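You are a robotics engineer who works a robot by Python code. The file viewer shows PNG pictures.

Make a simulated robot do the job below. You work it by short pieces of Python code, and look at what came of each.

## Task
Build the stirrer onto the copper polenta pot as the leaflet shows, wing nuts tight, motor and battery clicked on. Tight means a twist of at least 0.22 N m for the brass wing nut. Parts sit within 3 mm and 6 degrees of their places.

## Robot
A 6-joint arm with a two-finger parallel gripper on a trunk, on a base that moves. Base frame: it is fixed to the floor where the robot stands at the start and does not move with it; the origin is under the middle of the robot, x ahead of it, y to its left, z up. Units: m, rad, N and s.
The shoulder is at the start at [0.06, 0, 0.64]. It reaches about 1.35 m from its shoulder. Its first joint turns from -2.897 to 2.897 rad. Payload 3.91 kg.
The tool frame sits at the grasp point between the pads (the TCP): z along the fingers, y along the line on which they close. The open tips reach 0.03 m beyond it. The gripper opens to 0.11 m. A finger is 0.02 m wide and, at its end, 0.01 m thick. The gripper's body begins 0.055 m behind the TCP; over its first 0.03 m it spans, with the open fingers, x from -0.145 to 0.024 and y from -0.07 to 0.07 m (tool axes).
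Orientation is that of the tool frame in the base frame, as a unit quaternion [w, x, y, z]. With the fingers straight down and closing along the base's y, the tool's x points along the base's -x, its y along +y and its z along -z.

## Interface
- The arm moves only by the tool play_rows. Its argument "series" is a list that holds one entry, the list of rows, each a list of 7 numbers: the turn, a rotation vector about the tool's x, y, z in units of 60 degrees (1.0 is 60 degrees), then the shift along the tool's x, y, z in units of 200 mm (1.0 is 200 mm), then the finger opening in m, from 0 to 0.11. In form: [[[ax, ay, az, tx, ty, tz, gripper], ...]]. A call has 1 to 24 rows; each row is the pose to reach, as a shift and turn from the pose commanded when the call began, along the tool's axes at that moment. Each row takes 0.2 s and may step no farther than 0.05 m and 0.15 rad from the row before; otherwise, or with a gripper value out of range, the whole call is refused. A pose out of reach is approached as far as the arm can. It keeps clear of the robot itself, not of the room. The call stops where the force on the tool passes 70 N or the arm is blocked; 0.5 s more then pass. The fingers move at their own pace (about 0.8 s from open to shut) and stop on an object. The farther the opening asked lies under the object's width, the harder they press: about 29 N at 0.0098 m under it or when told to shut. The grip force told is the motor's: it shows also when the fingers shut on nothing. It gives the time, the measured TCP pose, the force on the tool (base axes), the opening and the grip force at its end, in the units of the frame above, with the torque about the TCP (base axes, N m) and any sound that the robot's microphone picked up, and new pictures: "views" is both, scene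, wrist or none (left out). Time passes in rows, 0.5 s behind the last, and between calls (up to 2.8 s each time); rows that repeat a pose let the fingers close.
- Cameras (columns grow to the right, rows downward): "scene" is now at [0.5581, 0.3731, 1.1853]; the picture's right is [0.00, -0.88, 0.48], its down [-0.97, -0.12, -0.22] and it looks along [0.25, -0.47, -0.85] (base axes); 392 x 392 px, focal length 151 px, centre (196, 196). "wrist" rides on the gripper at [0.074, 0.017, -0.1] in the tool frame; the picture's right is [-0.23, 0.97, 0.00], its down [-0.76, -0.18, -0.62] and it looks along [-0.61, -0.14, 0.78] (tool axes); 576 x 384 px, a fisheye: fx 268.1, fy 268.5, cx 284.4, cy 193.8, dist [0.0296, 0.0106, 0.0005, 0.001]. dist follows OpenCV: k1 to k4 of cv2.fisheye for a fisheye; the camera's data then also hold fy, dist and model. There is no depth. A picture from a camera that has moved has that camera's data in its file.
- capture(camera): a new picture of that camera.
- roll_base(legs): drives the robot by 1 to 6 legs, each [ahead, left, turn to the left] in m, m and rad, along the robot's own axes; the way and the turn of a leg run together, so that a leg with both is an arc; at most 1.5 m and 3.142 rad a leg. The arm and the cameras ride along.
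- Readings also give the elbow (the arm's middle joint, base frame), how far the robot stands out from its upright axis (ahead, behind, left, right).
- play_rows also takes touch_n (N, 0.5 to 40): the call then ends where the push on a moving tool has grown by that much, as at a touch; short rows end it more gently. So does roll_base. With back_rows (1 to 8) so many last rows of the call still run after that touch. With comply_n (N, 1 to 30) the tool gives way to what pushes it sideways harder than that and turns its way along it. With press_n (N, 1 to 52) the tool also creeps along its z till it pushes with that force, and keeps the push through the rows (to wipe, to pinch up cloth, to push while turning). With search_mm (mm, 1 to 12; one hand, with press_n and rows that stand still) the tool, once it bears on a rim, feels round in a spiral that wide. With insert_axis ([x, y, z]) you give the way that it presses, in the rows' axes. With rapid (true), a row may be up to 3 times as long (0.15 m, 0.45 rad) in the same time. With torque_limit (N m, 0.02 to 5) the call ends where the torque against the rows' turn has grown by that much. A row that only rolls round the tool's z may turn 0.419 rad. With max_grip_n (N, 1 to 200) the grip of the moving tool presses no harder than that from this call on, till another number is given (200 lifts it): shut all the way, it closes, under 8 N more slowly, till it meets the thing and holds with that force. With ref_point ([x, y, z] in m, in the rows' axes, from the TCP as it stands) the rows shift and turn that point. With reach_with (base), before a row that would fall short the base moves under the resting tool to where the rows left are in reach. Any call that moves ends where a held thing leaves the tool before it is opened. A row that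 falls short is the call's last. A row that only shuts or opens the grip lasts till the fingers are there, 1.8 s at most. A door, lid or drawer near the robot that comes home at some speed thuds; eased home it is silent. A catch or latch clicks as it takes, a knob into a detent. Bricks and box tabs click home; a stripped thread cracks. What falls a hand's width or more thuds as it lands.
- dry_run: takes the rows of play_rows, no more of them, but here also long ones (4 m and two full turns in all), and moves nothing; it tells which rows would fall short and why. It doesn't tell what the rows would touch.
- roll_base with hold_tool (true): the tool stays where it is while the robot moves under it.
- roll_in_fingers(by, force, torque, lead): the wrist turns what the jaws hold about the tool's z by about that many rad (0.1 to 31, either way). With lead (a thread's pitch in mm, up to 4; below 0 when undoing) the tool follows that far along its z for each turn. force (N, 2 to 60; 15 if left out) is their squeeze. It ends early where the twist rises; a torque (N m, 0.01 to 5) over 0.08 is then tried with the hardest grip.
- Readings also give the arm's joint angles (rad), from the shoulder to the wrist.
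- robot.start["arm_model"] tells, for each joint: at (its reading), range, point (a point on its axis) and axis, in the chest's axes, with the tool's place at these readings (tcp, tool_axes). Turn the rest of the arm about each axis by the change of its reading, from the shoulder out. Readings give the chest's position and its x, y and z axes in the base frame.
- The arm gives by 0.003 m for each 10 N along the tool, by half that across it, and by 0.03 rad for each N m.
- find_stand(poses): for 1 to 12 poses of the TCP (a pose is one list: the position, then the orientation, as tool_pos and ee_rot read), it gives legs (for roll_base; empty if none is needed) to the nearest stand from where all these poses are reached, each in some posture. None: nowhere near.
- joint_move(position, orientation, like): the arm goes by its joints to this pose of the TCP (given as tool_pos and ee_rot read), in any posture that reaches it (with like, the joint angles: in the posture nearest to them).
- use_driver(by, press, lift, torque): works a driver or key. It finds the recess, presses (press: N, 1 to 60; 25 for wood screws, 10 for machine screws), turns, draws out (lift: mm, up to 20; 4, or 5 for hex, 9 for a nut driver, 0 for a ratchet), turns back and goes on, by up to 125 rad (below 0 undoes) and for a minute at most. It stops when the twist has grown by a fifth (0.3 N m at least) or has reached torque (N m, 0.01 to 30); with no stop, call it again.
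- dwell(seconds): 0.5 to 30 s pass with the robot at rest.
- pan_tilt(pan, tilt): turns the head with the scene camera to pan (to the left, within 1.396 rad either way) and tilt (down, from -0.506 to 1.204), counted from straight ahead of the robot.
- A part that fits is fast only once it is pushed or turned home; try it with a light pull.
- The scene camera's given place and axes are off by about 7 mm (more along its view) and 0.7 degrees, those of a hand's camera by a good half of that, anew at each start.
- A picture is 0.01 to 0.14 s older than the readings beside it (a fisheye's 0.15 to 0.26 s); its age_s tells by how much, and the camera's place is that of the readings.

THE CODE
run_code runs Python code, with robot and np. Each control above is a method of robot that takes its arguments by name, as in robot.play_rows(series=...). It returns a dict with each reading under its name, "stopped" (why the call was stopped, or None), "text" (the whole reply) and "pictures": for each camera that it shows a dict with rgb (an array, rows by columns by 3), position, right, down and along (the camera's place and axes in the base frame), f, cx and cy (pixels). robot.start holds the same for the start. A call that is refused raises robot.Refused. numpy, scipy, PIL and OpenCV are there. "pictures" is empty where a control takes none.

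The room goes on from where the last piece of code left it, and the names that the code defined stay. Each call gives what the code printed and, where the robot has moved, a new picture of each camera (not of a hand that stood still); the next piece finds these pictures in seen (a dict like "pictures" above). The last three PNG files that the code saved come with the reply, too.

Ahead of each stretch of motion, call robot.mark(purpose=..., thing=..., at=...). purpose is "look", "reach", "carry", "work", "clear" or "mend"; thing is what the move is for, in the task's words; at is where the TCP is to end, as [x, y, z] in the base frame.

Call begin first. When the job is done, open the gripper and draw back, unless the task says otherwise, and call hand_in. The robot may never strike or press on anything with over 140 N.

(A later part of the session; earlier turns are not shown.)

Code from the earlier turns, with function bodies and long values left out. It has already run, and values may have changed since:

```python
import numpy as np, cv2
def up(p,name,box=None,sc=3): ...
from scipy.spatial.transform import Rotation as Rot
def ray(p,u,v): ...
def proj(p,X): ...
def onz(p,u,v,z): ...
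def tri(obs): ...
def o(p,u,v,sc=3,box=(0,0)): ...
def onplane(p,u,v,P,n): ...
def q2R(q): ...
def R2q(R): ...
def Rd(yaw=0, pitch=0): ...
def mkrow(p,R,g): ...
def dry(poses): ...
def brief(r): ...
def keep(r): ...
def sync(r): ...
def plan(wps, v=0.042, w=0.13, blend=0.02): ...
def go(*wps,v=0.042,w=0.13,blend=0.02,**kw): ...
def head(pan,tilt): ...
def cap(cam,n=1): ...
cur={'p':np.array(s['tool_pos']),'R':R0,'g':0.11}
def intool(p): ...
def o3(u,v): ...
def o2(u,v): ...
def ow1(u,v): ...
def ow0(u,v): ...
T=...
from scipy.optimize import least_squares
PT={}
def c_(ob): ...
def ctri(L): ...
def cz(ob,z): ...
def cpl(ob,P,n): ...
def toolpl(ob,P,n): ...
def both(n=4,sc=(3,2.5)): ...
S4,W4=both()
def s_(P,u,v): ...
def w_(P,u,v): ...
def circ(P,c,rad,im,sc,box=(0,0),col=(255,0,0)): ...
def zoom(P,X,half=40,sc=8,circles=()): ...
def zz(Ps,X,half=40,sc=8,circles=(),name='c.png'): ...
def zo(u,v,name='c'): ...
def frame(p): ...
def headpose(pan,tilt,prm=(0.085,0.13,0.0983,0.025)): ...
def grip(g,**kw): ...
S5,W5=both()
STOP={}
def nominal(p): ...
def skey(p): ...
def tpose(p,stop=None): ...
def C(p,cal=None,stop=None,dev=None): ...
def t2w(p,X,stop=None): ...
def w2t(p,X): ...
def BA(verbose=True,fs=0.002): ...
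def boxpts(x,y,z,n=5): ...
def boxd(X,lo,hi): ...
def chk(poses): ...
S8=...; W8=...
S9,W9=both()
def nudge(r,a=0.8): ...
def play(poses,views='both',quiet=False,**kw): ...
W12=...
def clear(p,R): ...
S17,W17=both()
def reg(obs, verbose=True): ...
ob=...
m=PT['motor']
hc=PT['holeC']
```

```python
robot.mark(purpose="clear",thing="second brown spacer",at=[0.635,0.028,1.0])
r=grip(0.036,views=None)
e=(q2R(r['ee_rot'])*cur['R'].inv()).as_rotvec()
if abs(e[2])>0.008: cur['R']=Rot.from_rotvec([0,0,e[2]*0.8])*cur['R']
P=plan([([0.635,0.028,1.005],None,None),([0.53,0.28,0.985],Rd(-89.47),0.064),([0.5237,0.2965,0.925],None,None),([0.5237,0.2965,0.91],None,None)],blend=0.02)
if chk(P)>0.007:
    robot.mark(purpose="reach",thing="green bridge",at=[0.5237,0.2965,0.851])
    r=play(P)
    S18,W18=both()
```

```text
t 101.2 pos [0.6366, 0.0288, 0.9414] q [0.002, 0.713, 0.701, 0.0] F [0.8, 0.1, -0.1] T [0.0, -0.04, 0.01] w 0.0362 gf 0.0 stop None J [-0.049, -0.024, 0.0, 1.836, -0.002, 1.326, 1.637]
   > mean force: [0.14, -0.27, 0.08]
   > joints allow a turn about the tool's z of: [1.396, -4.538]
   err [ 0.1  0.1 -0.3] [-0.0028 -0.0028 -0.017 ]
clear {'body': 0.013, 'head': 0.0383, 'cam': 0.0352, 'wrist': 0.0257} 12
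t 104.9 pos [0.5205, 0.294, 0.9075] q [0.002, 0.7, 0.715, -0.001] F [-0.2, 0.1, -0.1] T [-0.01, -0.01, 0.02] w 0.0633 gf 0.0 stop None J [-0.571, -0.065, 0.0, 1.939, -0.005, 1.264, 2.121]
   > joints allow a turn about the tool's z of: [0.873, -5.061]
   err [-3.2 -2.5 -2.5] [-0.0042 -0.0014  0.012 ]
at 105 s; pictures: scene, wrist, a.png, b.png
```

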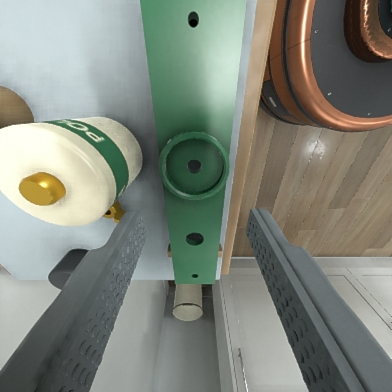

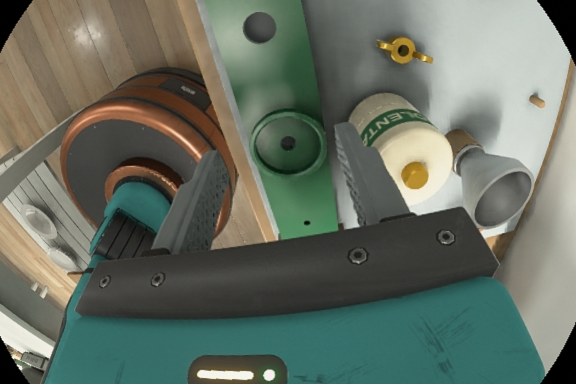

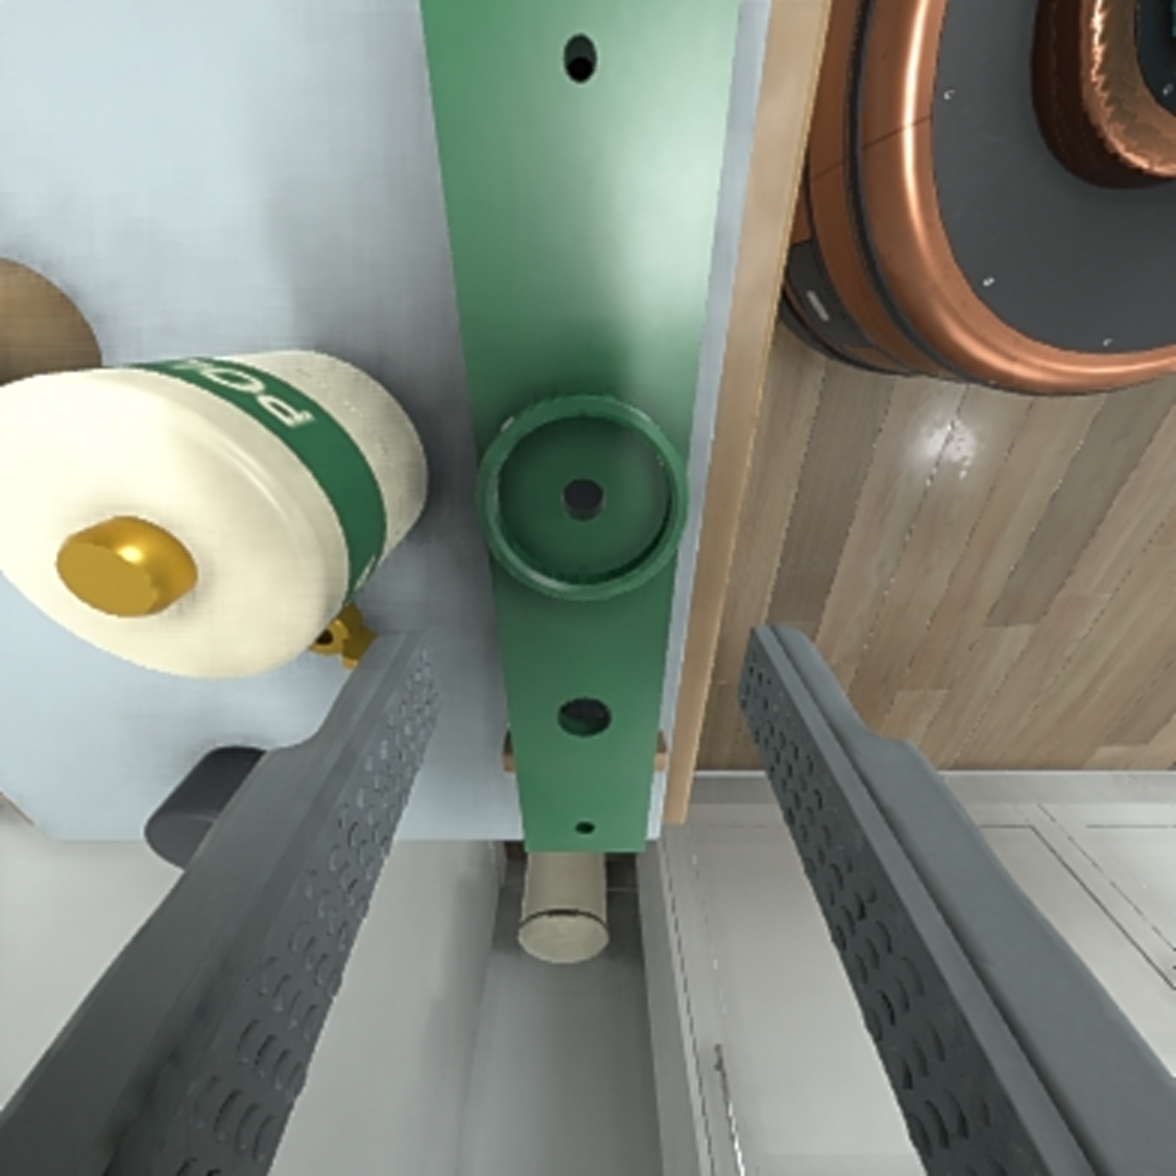

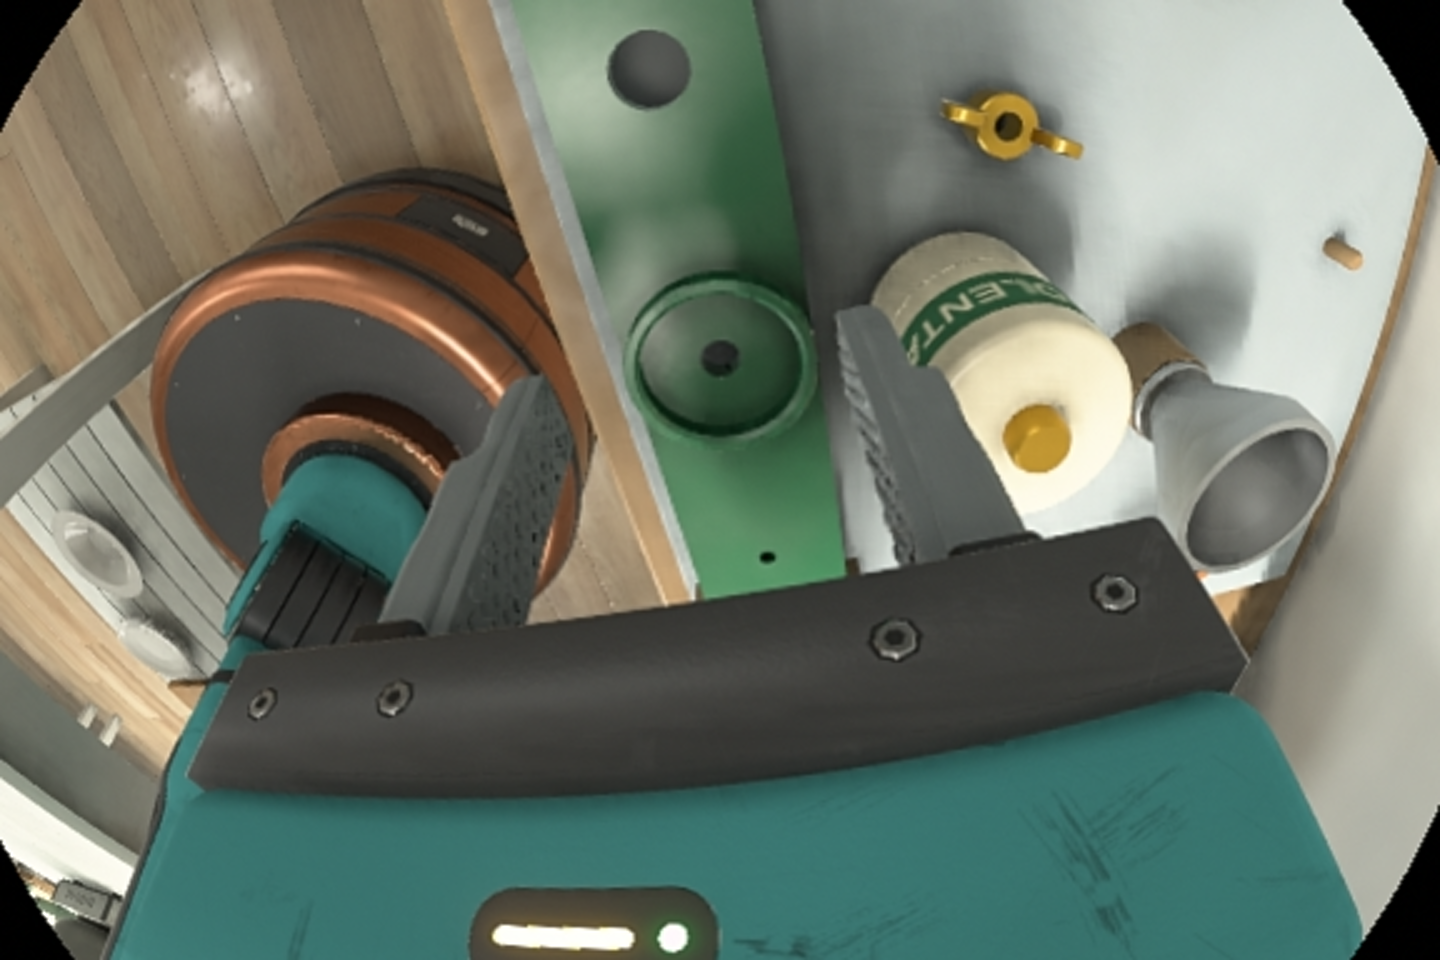

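```python
ob=[('holeC',s_(S18,583,499)),('holeC',w_(W18,720,358.5)),('holeS',s_(S18,580.5,59)),('holeS',w_(W18,767.5,557)),('holeBig',s_(S18,584.5,718)),('holeBig',w_(W18,649.5,69.5)),('holeL',s_(S18,585,827.5)),('wing1',w_(W18,1008.5,127)),('motor',w_(W18,1035,446)),('motor',s_(S18,111,581))]
reg(ob)
for n,x in ob:T[n].append(x)
tp,Rm=tpose(S18);print(tp,Rot.from_matrix(Rm@cur['R'].inv().as_matrix()).as_rotvec())
print([cz(s_(S18,*uv),0.8335) for uv in [(421,5),(468,400),(506,700),(527,851),(738,5),(696,400),(662,700),(645,851)]])
m=PT['motor']
zz([S18,W18],[0.57,0.275,0.85],75,4,[([m[0],m[1],0.877],0.029),([m[0],m[1],0.816],0.029),([hc[0],hc[1],0.840],0.0275),([hc[0],hc[1],0.840],0.0235)])
```

```text
reg [ 0.0012 -0.0005 -0.0006  0.0015  0.0012  0.001 ] [-0.3  0.9  0.3  0.5 -0.3 -0.7 -0.1  0.4 -0.2  0.3 -0.5  0.1 -0.3  1.1  1.  -0.7  1.6  0.3  1.9 -1. ]
[0.5217 0.2935 0.9069] [-0.0027 -0.0002  0.0129]
[array([0.5522, 0.1839, 0.8335]), array([0.552 , 0.2477, 0.8335]), array([0.5508, 0.3474, 0.8335]), array([0.5489, 0.4423, 0.8335]), array([0.4972, 0.1832, 0.8335]), array([0.4961, 0.2471, 0.8335]), array([0.4951, 0.347 , 0.8335]), array([0.4941, 0.4421, 0.8335])]
at 105 s; pictures: c.png
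```

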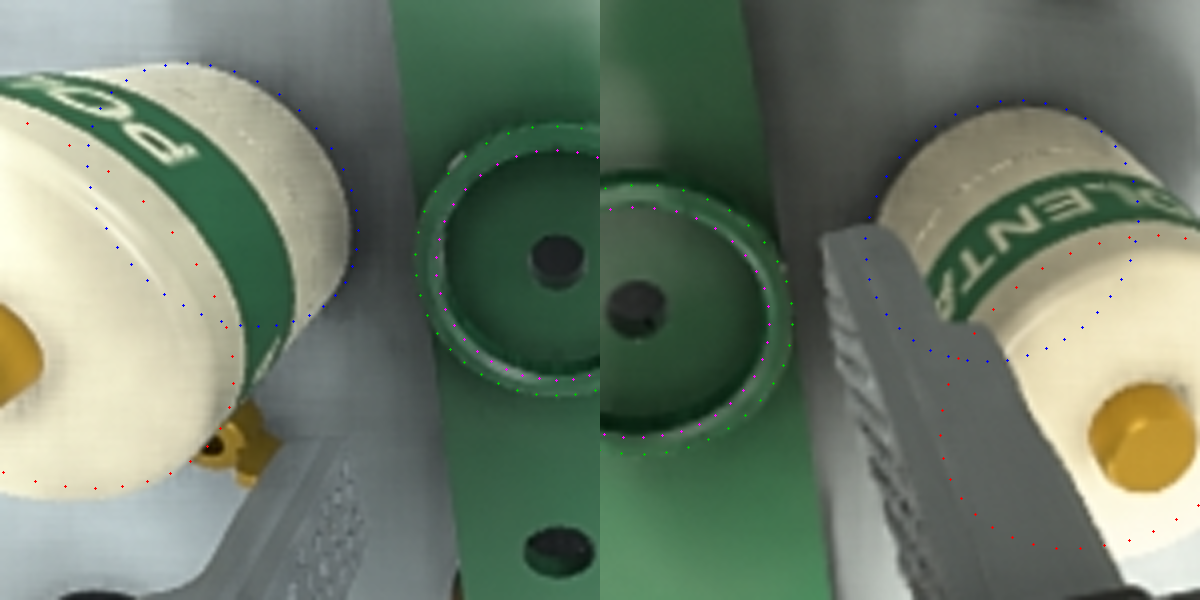

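```python
cur['p']=tp.copy();cur['R']=Rot.from_rotvec([-0.002,0,0.0129])*cur['R']
r=go(([0.5233,0.2965,0.90],Rd(-89.4),None),([0.5233,0.2965,0.849],None,None),v=0.006,blend=0.001,touch_n=4,views=None)
if not r['stopped']:
    r=grip(0.0)
S19,W19=both()
```

```text
t 108.0 pos [0.5226, 0.2976, 0.8486] q [0.003, 0.703, 0.711, -0.001] F [-0.2, 0.1, 0.4] T [0.02, 0.03, 0.01] w 0.0633 gf 0.1 stop None J [-0.572, -0.03, 0.0, 2.016, -0.005, 1.154, 2.133]
   > joints allow a turn about the tool's z of: [0.873, -5.061]
   err [-0.7  1.1 -0.4] [-0.0056 -0.0029  0.0008]
t 109.0 pos [0.5224, 0.2973, 0.8485] q [0.003, 0.703, 0.711, -0.001] F [1.0, 0.8, 0.9] T [0.1, -0.04, 0.12] w 0.0557 gf 28.5 stop None J [-0.572, -0.03, 0.0, 2.018, -0.007, 1.154, 2.135]
   > mean force: [0.12, 0.08, 0.51]
   > joints allow a turn about the tool's z of: [0.873, -5.061]
   err [-0.9  0.8 -0.5] [-0.0056 -0.0029  0.0008]
at 109 s; pictures: scene, wrist, a.png, b.png
```

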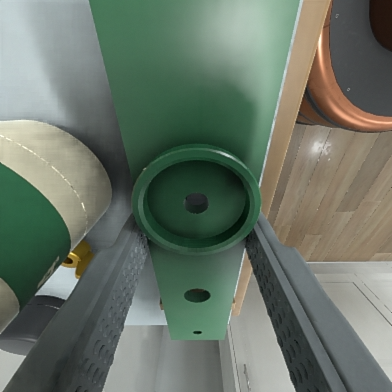

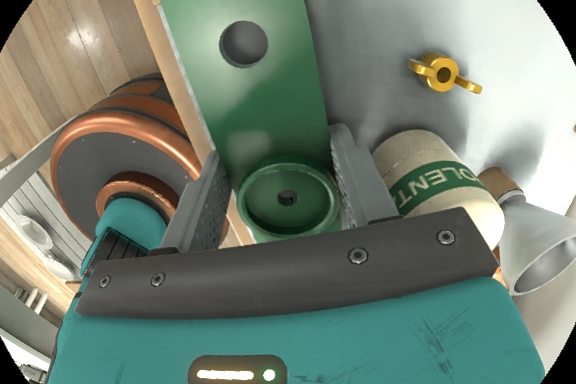

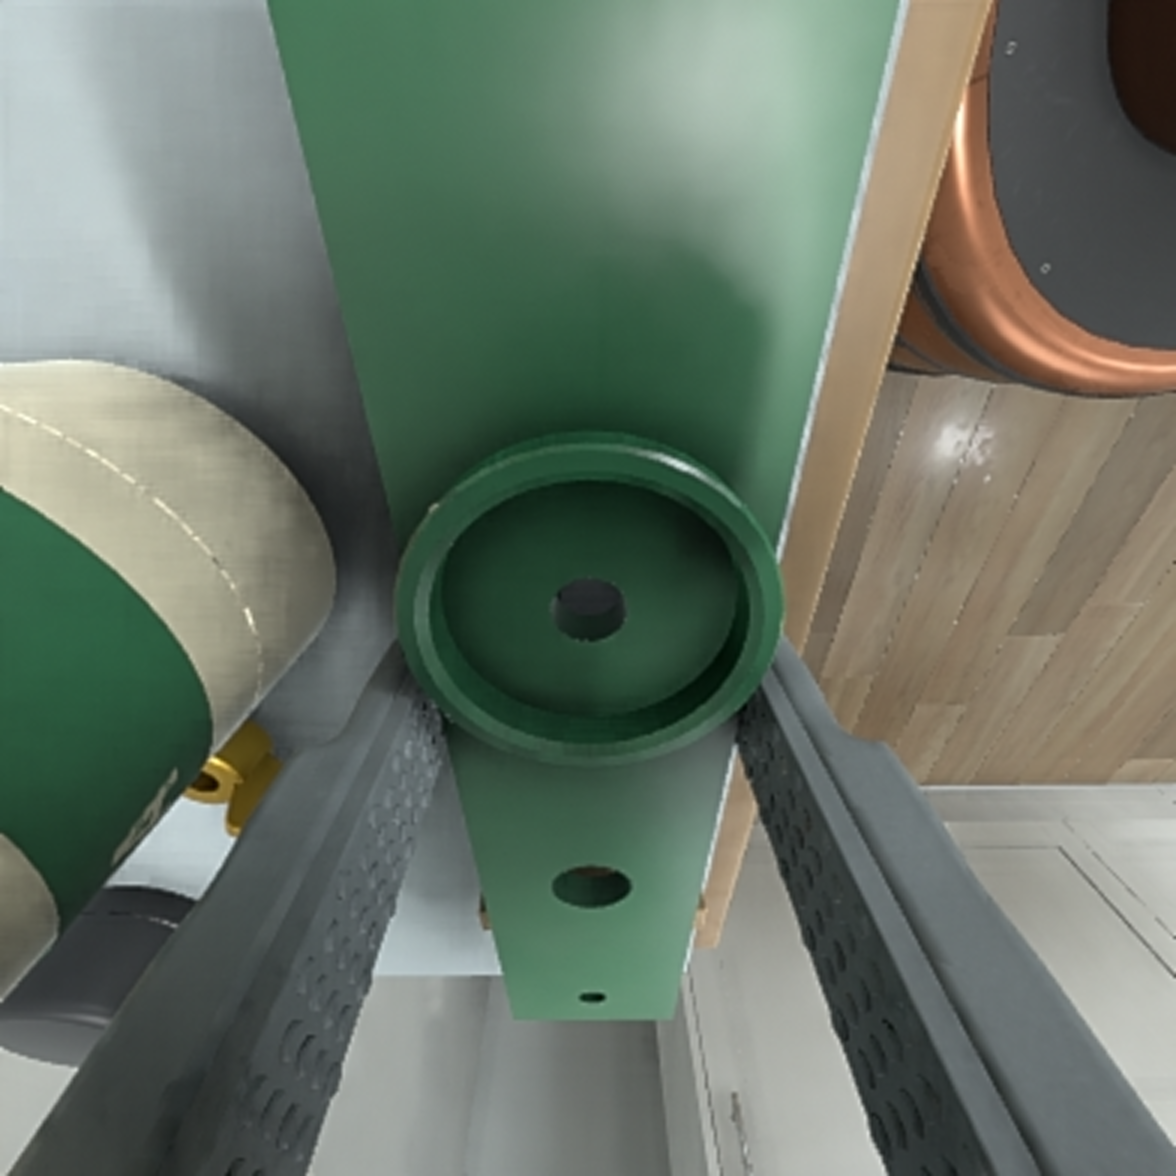

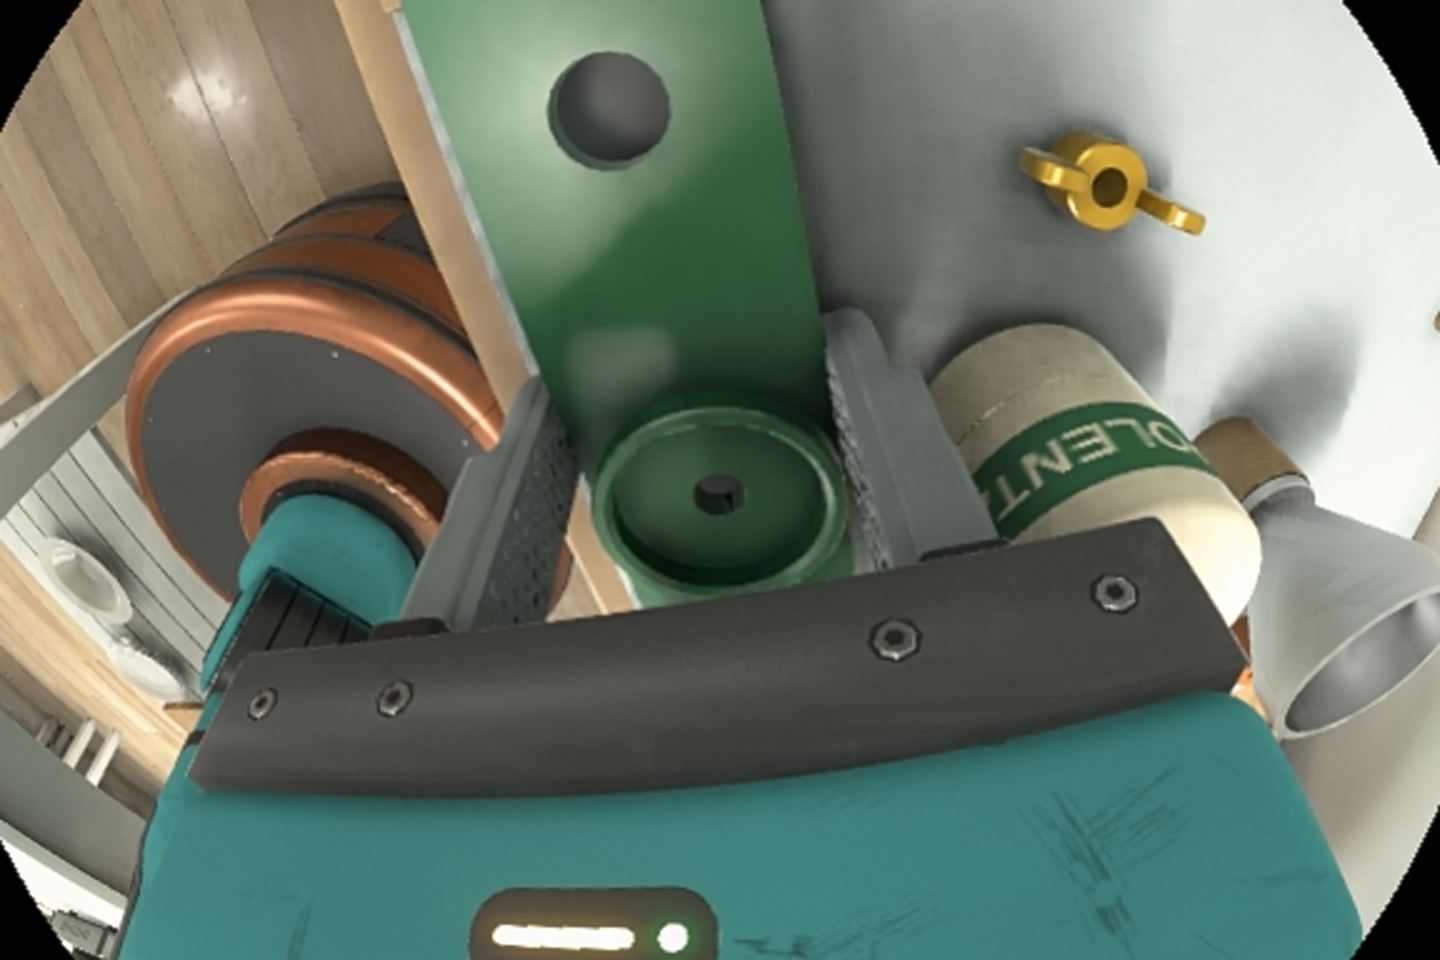

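```python
hc_t=w2t(S19,ctri([s_(S19,589,609),w_(W19,719.5,495)])[0]);hb_t=w2t(S19,ctri([s_(S19,592,888),w_(W19,609.5,111)])[0]);print(hc_t,hb_t)
P=plan([([0.522,0.2965,1.0],None,None),([0.535,0.05,1.012],None,None),([0.58,-0.1015,1.005],Rd(-89.35),None)],v=0.034,blend=0.03)
if chk(P)>0.007:
    robot.mark(purpose="carry",thing="green bridge",at=[0.638,-0.1015,0.95])
    r=play(P)
    S20,W20=both()
```

```text
[-0.0228  0.0001  0.0153] [0.0613 0.0004 0.0146]
clear {'body': 0.0713, 'head': 0.0944, 'cam': 0.0971, 'wrist': 0.0992} 18
t 113.8 pos [0.5806, -0.1023, 1.0051] q [0.0, 0.703, 0.711, 0.0] F [0.4, -0.2, -3.4] T [0.08, -0.01, -0.01] w 0.0557 gf 29.3 stop None J [0.192, -0.115, 0.0, 1.812, -0.002, 1.442, 1.367]
   > joints allow a turn about the tool's z of: [1.571, -4.363]
   err [ 0.6 -0.8  0.1] [ 0.  0. -0.]
at 114 s; pictures: scene, wrist, a.png, b.png
```

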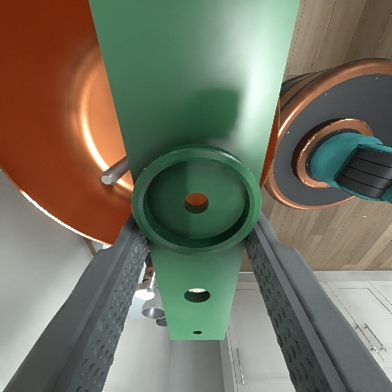

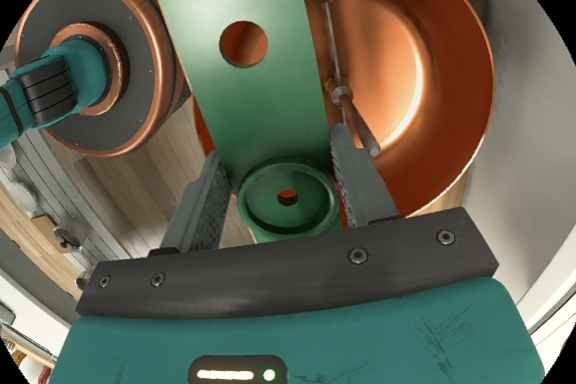

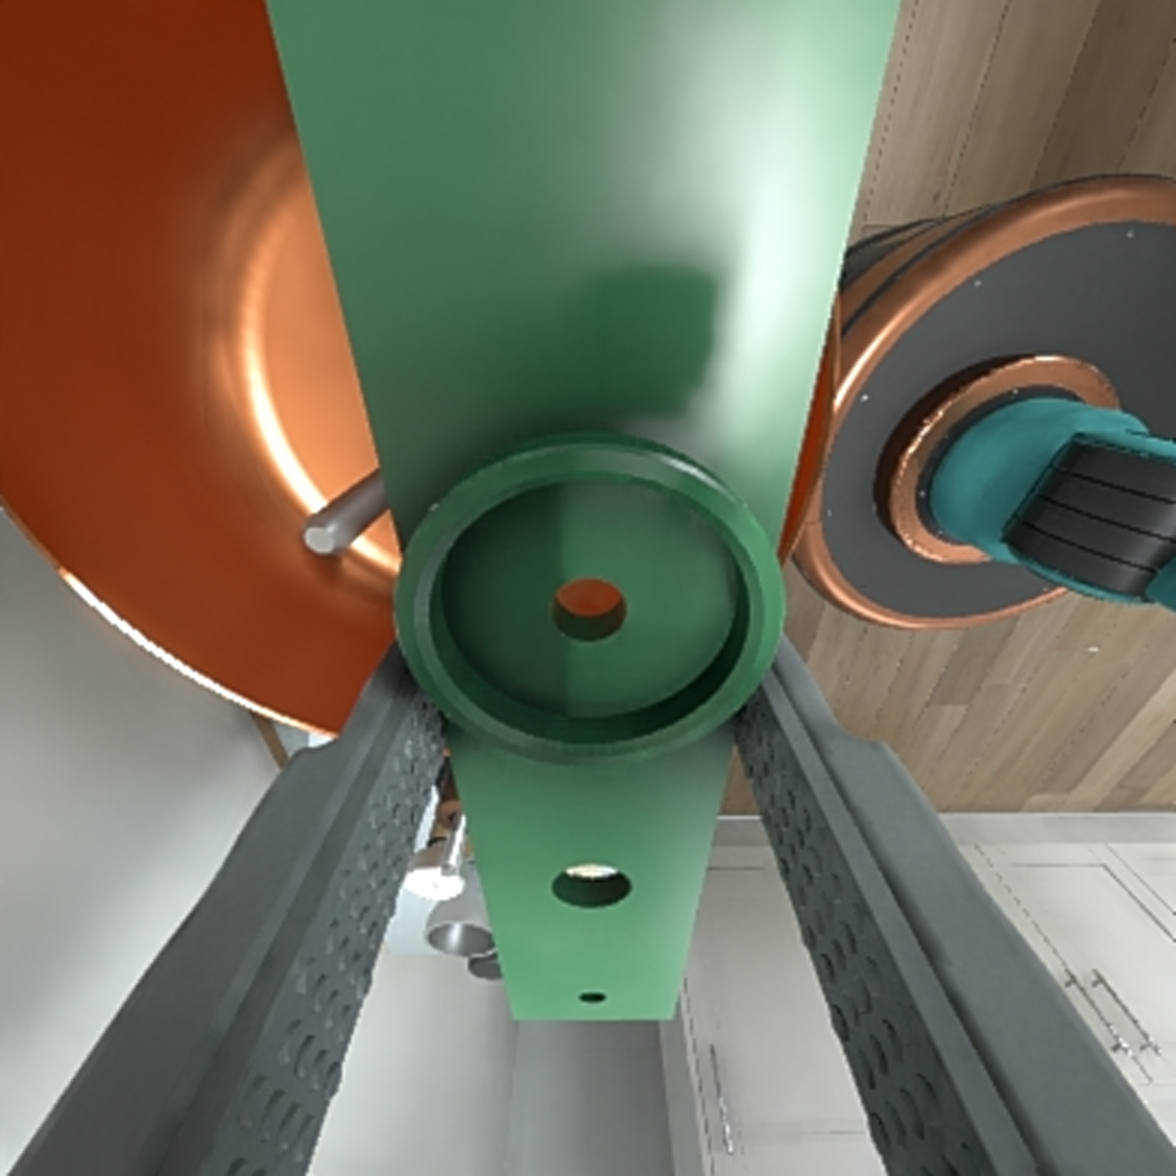

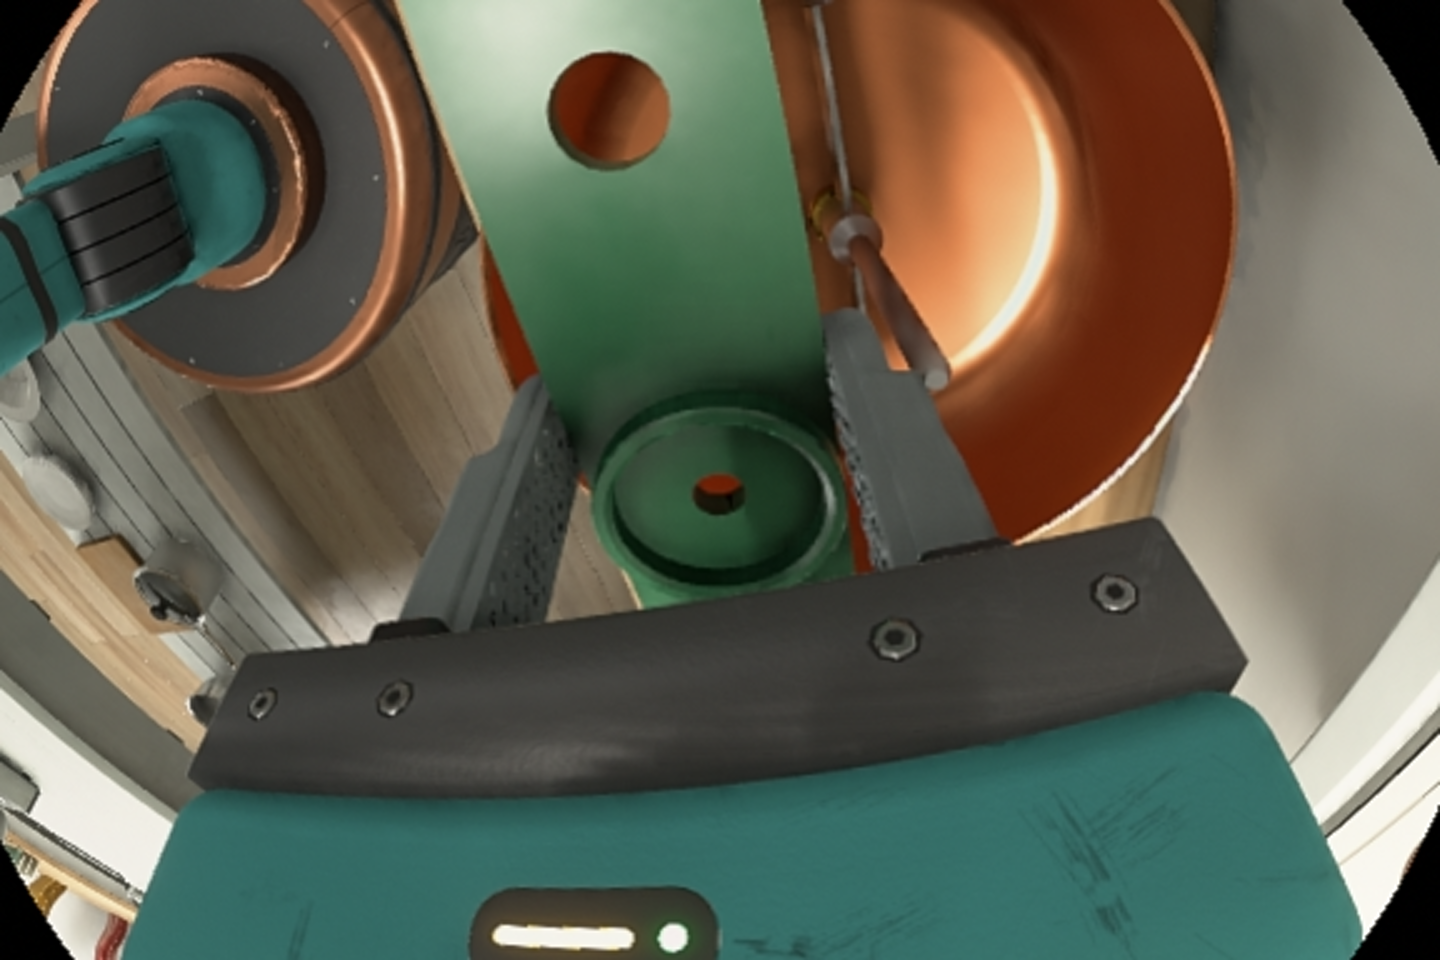

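```python
sh=ctri([s_(S20,320,540),w_(W20,937,378)]);print('shaft',sh)
print('hub',cz(w_(W20,856,239),0.8485),cz(w_(W20,842,212),0.815))
print('spacer top',cpl(s_(S20,457,817),[0,0.0285,0],[0,1,0]),'stud',cpl(s_(S20,454,845),[0,0.0285,0],[0,1,0]),cpl(s_(S20,449.5,868),[0,0.0285,0],[0,1,0]))
HC=t2w(S20,hc_t);print(HC,t2w(S20,hb_t),cpl(s_(S20,592.5,997),[0,HC[1]+0.1527,0],[0,1,0]))
print([cz(s_(S20,*uv),HC[2]) for uv in [(267,3),(513,1019),(899,3),(672,1019)]])
zz([S20,W20],sh[0],25,12,[(sh[0],0.0032)])
zz([S20],[0.636,0.028,0.935],25,16,[([0.636,0.0285,0.9255],0.0115),([0.636,0.0285,0.951],0.004),([0.636,0.0285,0.94],0.004)],name='d.png')
```

```text
shaft (array([ 0.6393, -0.1236,  0.9598]), [0.3, 0.3])
hub [ 0.6385 -0.1228  0.8485] [ 0.6389 -0.1211  0.815 ]
spacer top [0.6404 0.0285 0.9267] stud [0.6385 0.0285 0.9395] [0.638  0.0285 0.9489]
[ 0.581  -0.1251  0.9898] [ 0.5804 -0.041   0.9905] [0.5797 0.0276 0.9907]
[array([ 0.6094, -0.189 ,  0.9898]), array([0.608 , 0.0498, 0.9898]), array([ 0.5535, -0.1892,  0.9898]), array([0.551 , 0.0507, 0.9898])]
at 114 s; pictures: c.png, d.png
```

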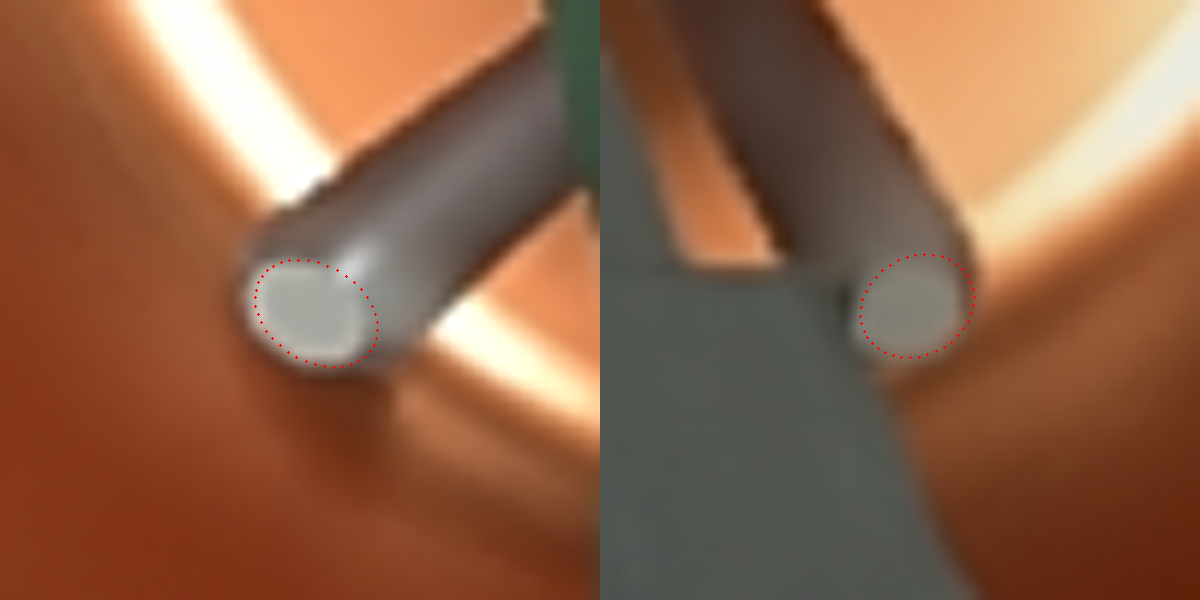

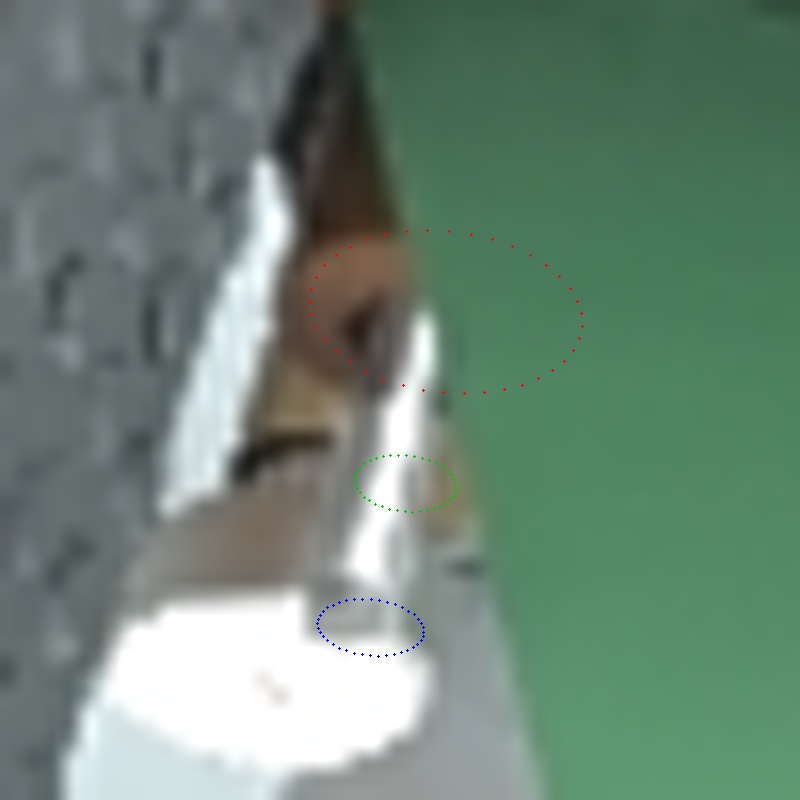

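```python
p0=cur['p']+[0.0583,0.0016,0]
r=go((p0+[0,0,-0.004],None,None),(p0+[0,0,-0.014],None,None),v=0.02,blend=0.004,views=None)
r=go((p0+[0,0,-0.061],None,None),v=0.004,touch_n=9)
S21,W21=both()
```

```text
t 115.3 pos [0.6369, -0.1005, 0.9906] q [0.0, 0.703, 0.711, 0.0] F [1.1, -0.5, -4.4] T [0.11, 0.01, -0.03] w 0.0557 gf 28.3 stop None J [0.171, -0.021, 0.0, 1.742, -0.002, 1.417, 1.388]
   > joints allow a turn about the tool's z of: [1.571, -4.363]
   err [-1.4 -0.6 -0.4] [ 0.  0. -0.]
t 117.4 pos [0.6377, -0.1009, 0.9721] q [0.0, 0.703, 0.711, 0.0] F [0.2, -4.1, -4.1] T [0.18, 0.04, 0.07] w 0.0557 gf 29.0 stop stopped in row 8: the force on the tool changed by as much as was asked; the commanded pose now lies on the row's line, as far along as the tool got J [0.171, -0.019, 0.0, 1.772, -0.002, 1.386, 1.388]
   > joints allow a turn about the tool's z of: [1.571, -4.363]
   > stopped in row 8: the force on the tool changed by as much as was asked; the commanded pose now lies on the row's line, as far along as the tool got
   err [0. 0. 0.] [ 0.  0. -0.]
at 117 s; pictures: scene, wrist, a.png, b.png
```

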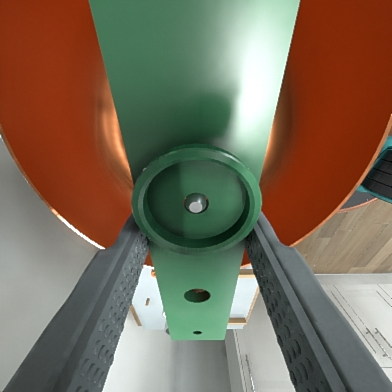

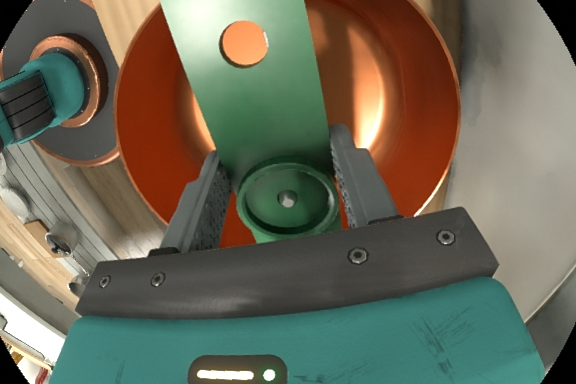

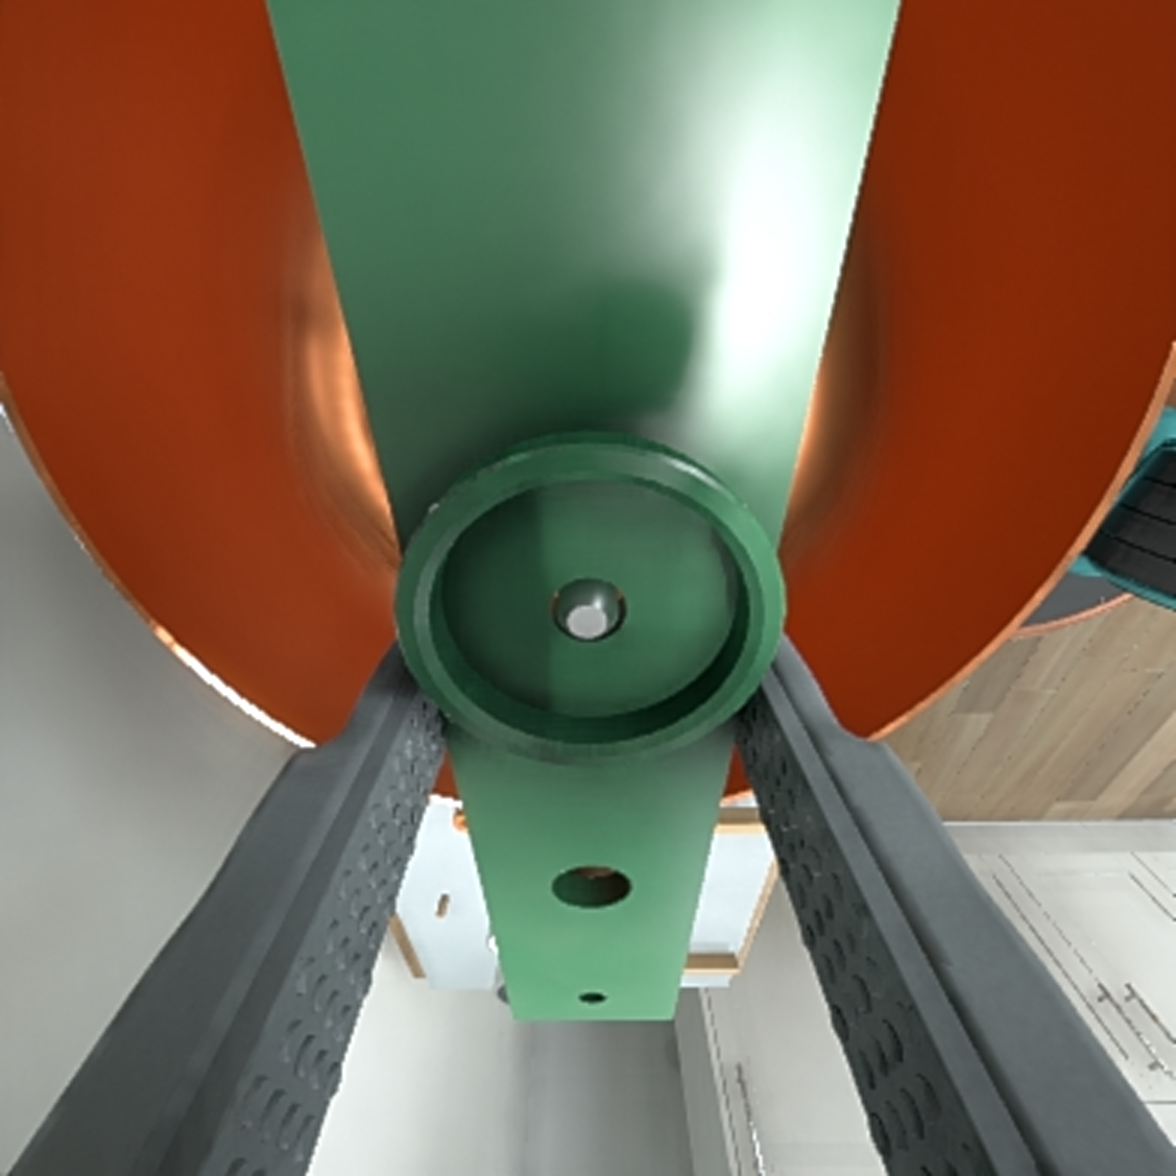

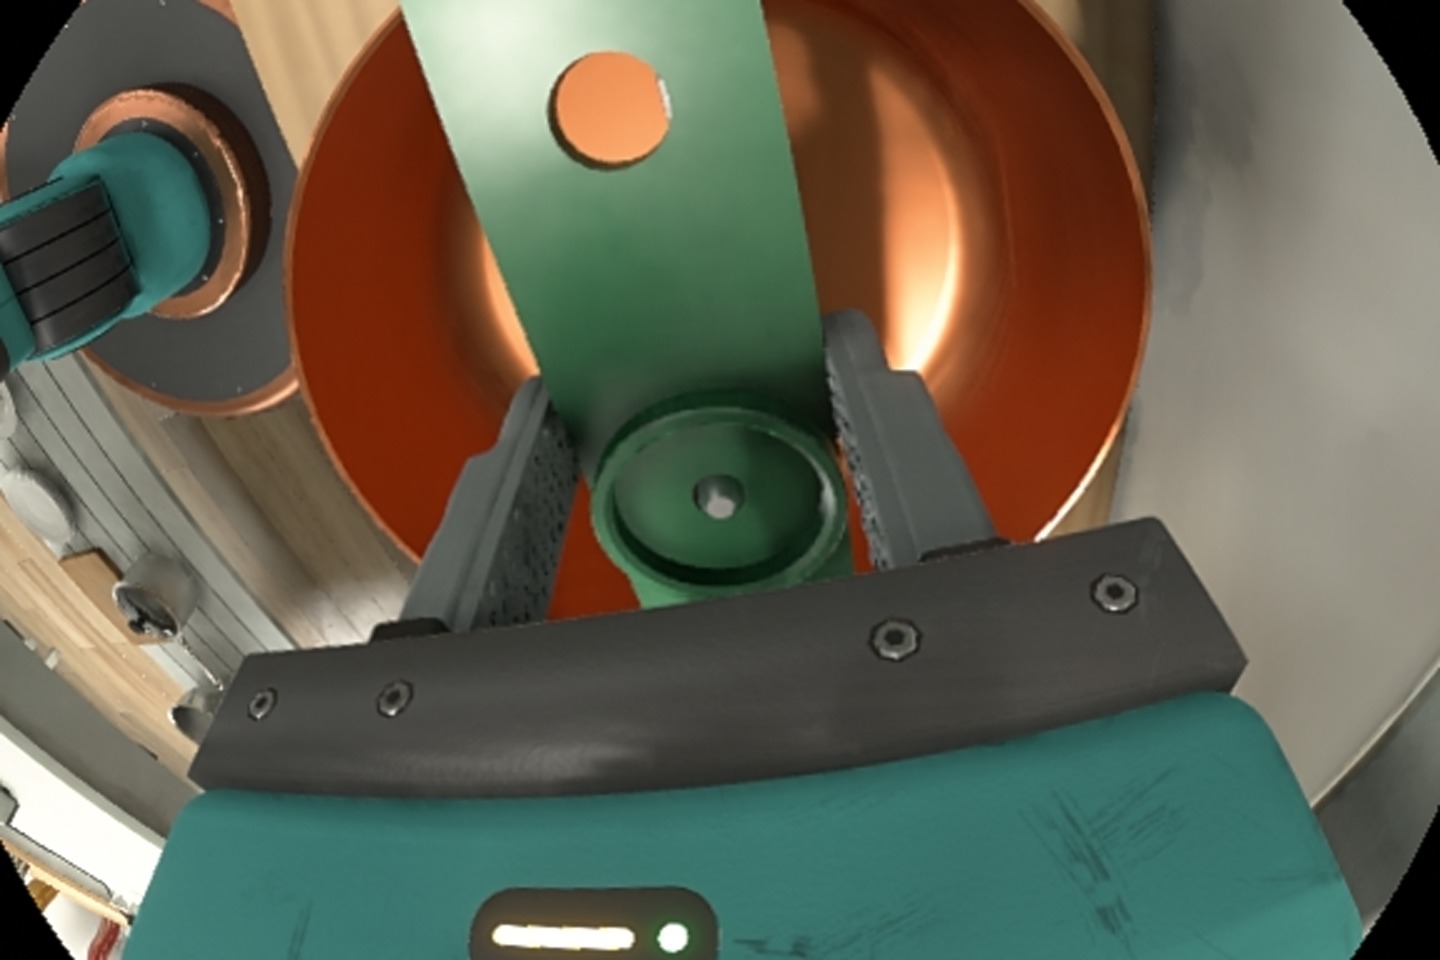

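```python
p0=cur['p']+[0.0001,-0.0007,0]
R1=Rot.from_rotvec([0,0,0.0015])*cur['R']
r=go((p0+[0,0,-0.001],R1,None),([p0[0],p0[1],0.944],None,None),v=0.0025,blend=0.0005,touch_n=10)
S21,W21=both()
```

```text
t 120.7 pos [0.6373, -0.1001, 0.9499] q [0.003, 0.703, 0.711, -0.002] F [1.1, -3.5, -1.3] T [0.03, -0.06, -0.18] w 0.0557 gf 29.4 stop stopped in row 13: the force on the tool changed by as much as was asked; the commanded pose now lies on the row's line, as far along as the tool got J [0.169, -0.014, 0.0, 1.806, -0.007, 1.344, 1.391]
   > joints allow a turn about the tool's z of: [1.571, -4.363]
   > stopped in row 13: the force on the tool changed by as much as was asked; the commanded pose now lies on the row's line, as far along as the tool got
   err [0. 0. 0.] [-0.0071 -0.0015 -0.0015]
at 121 s; pictures: scene, wrist, a.png, b.png
```

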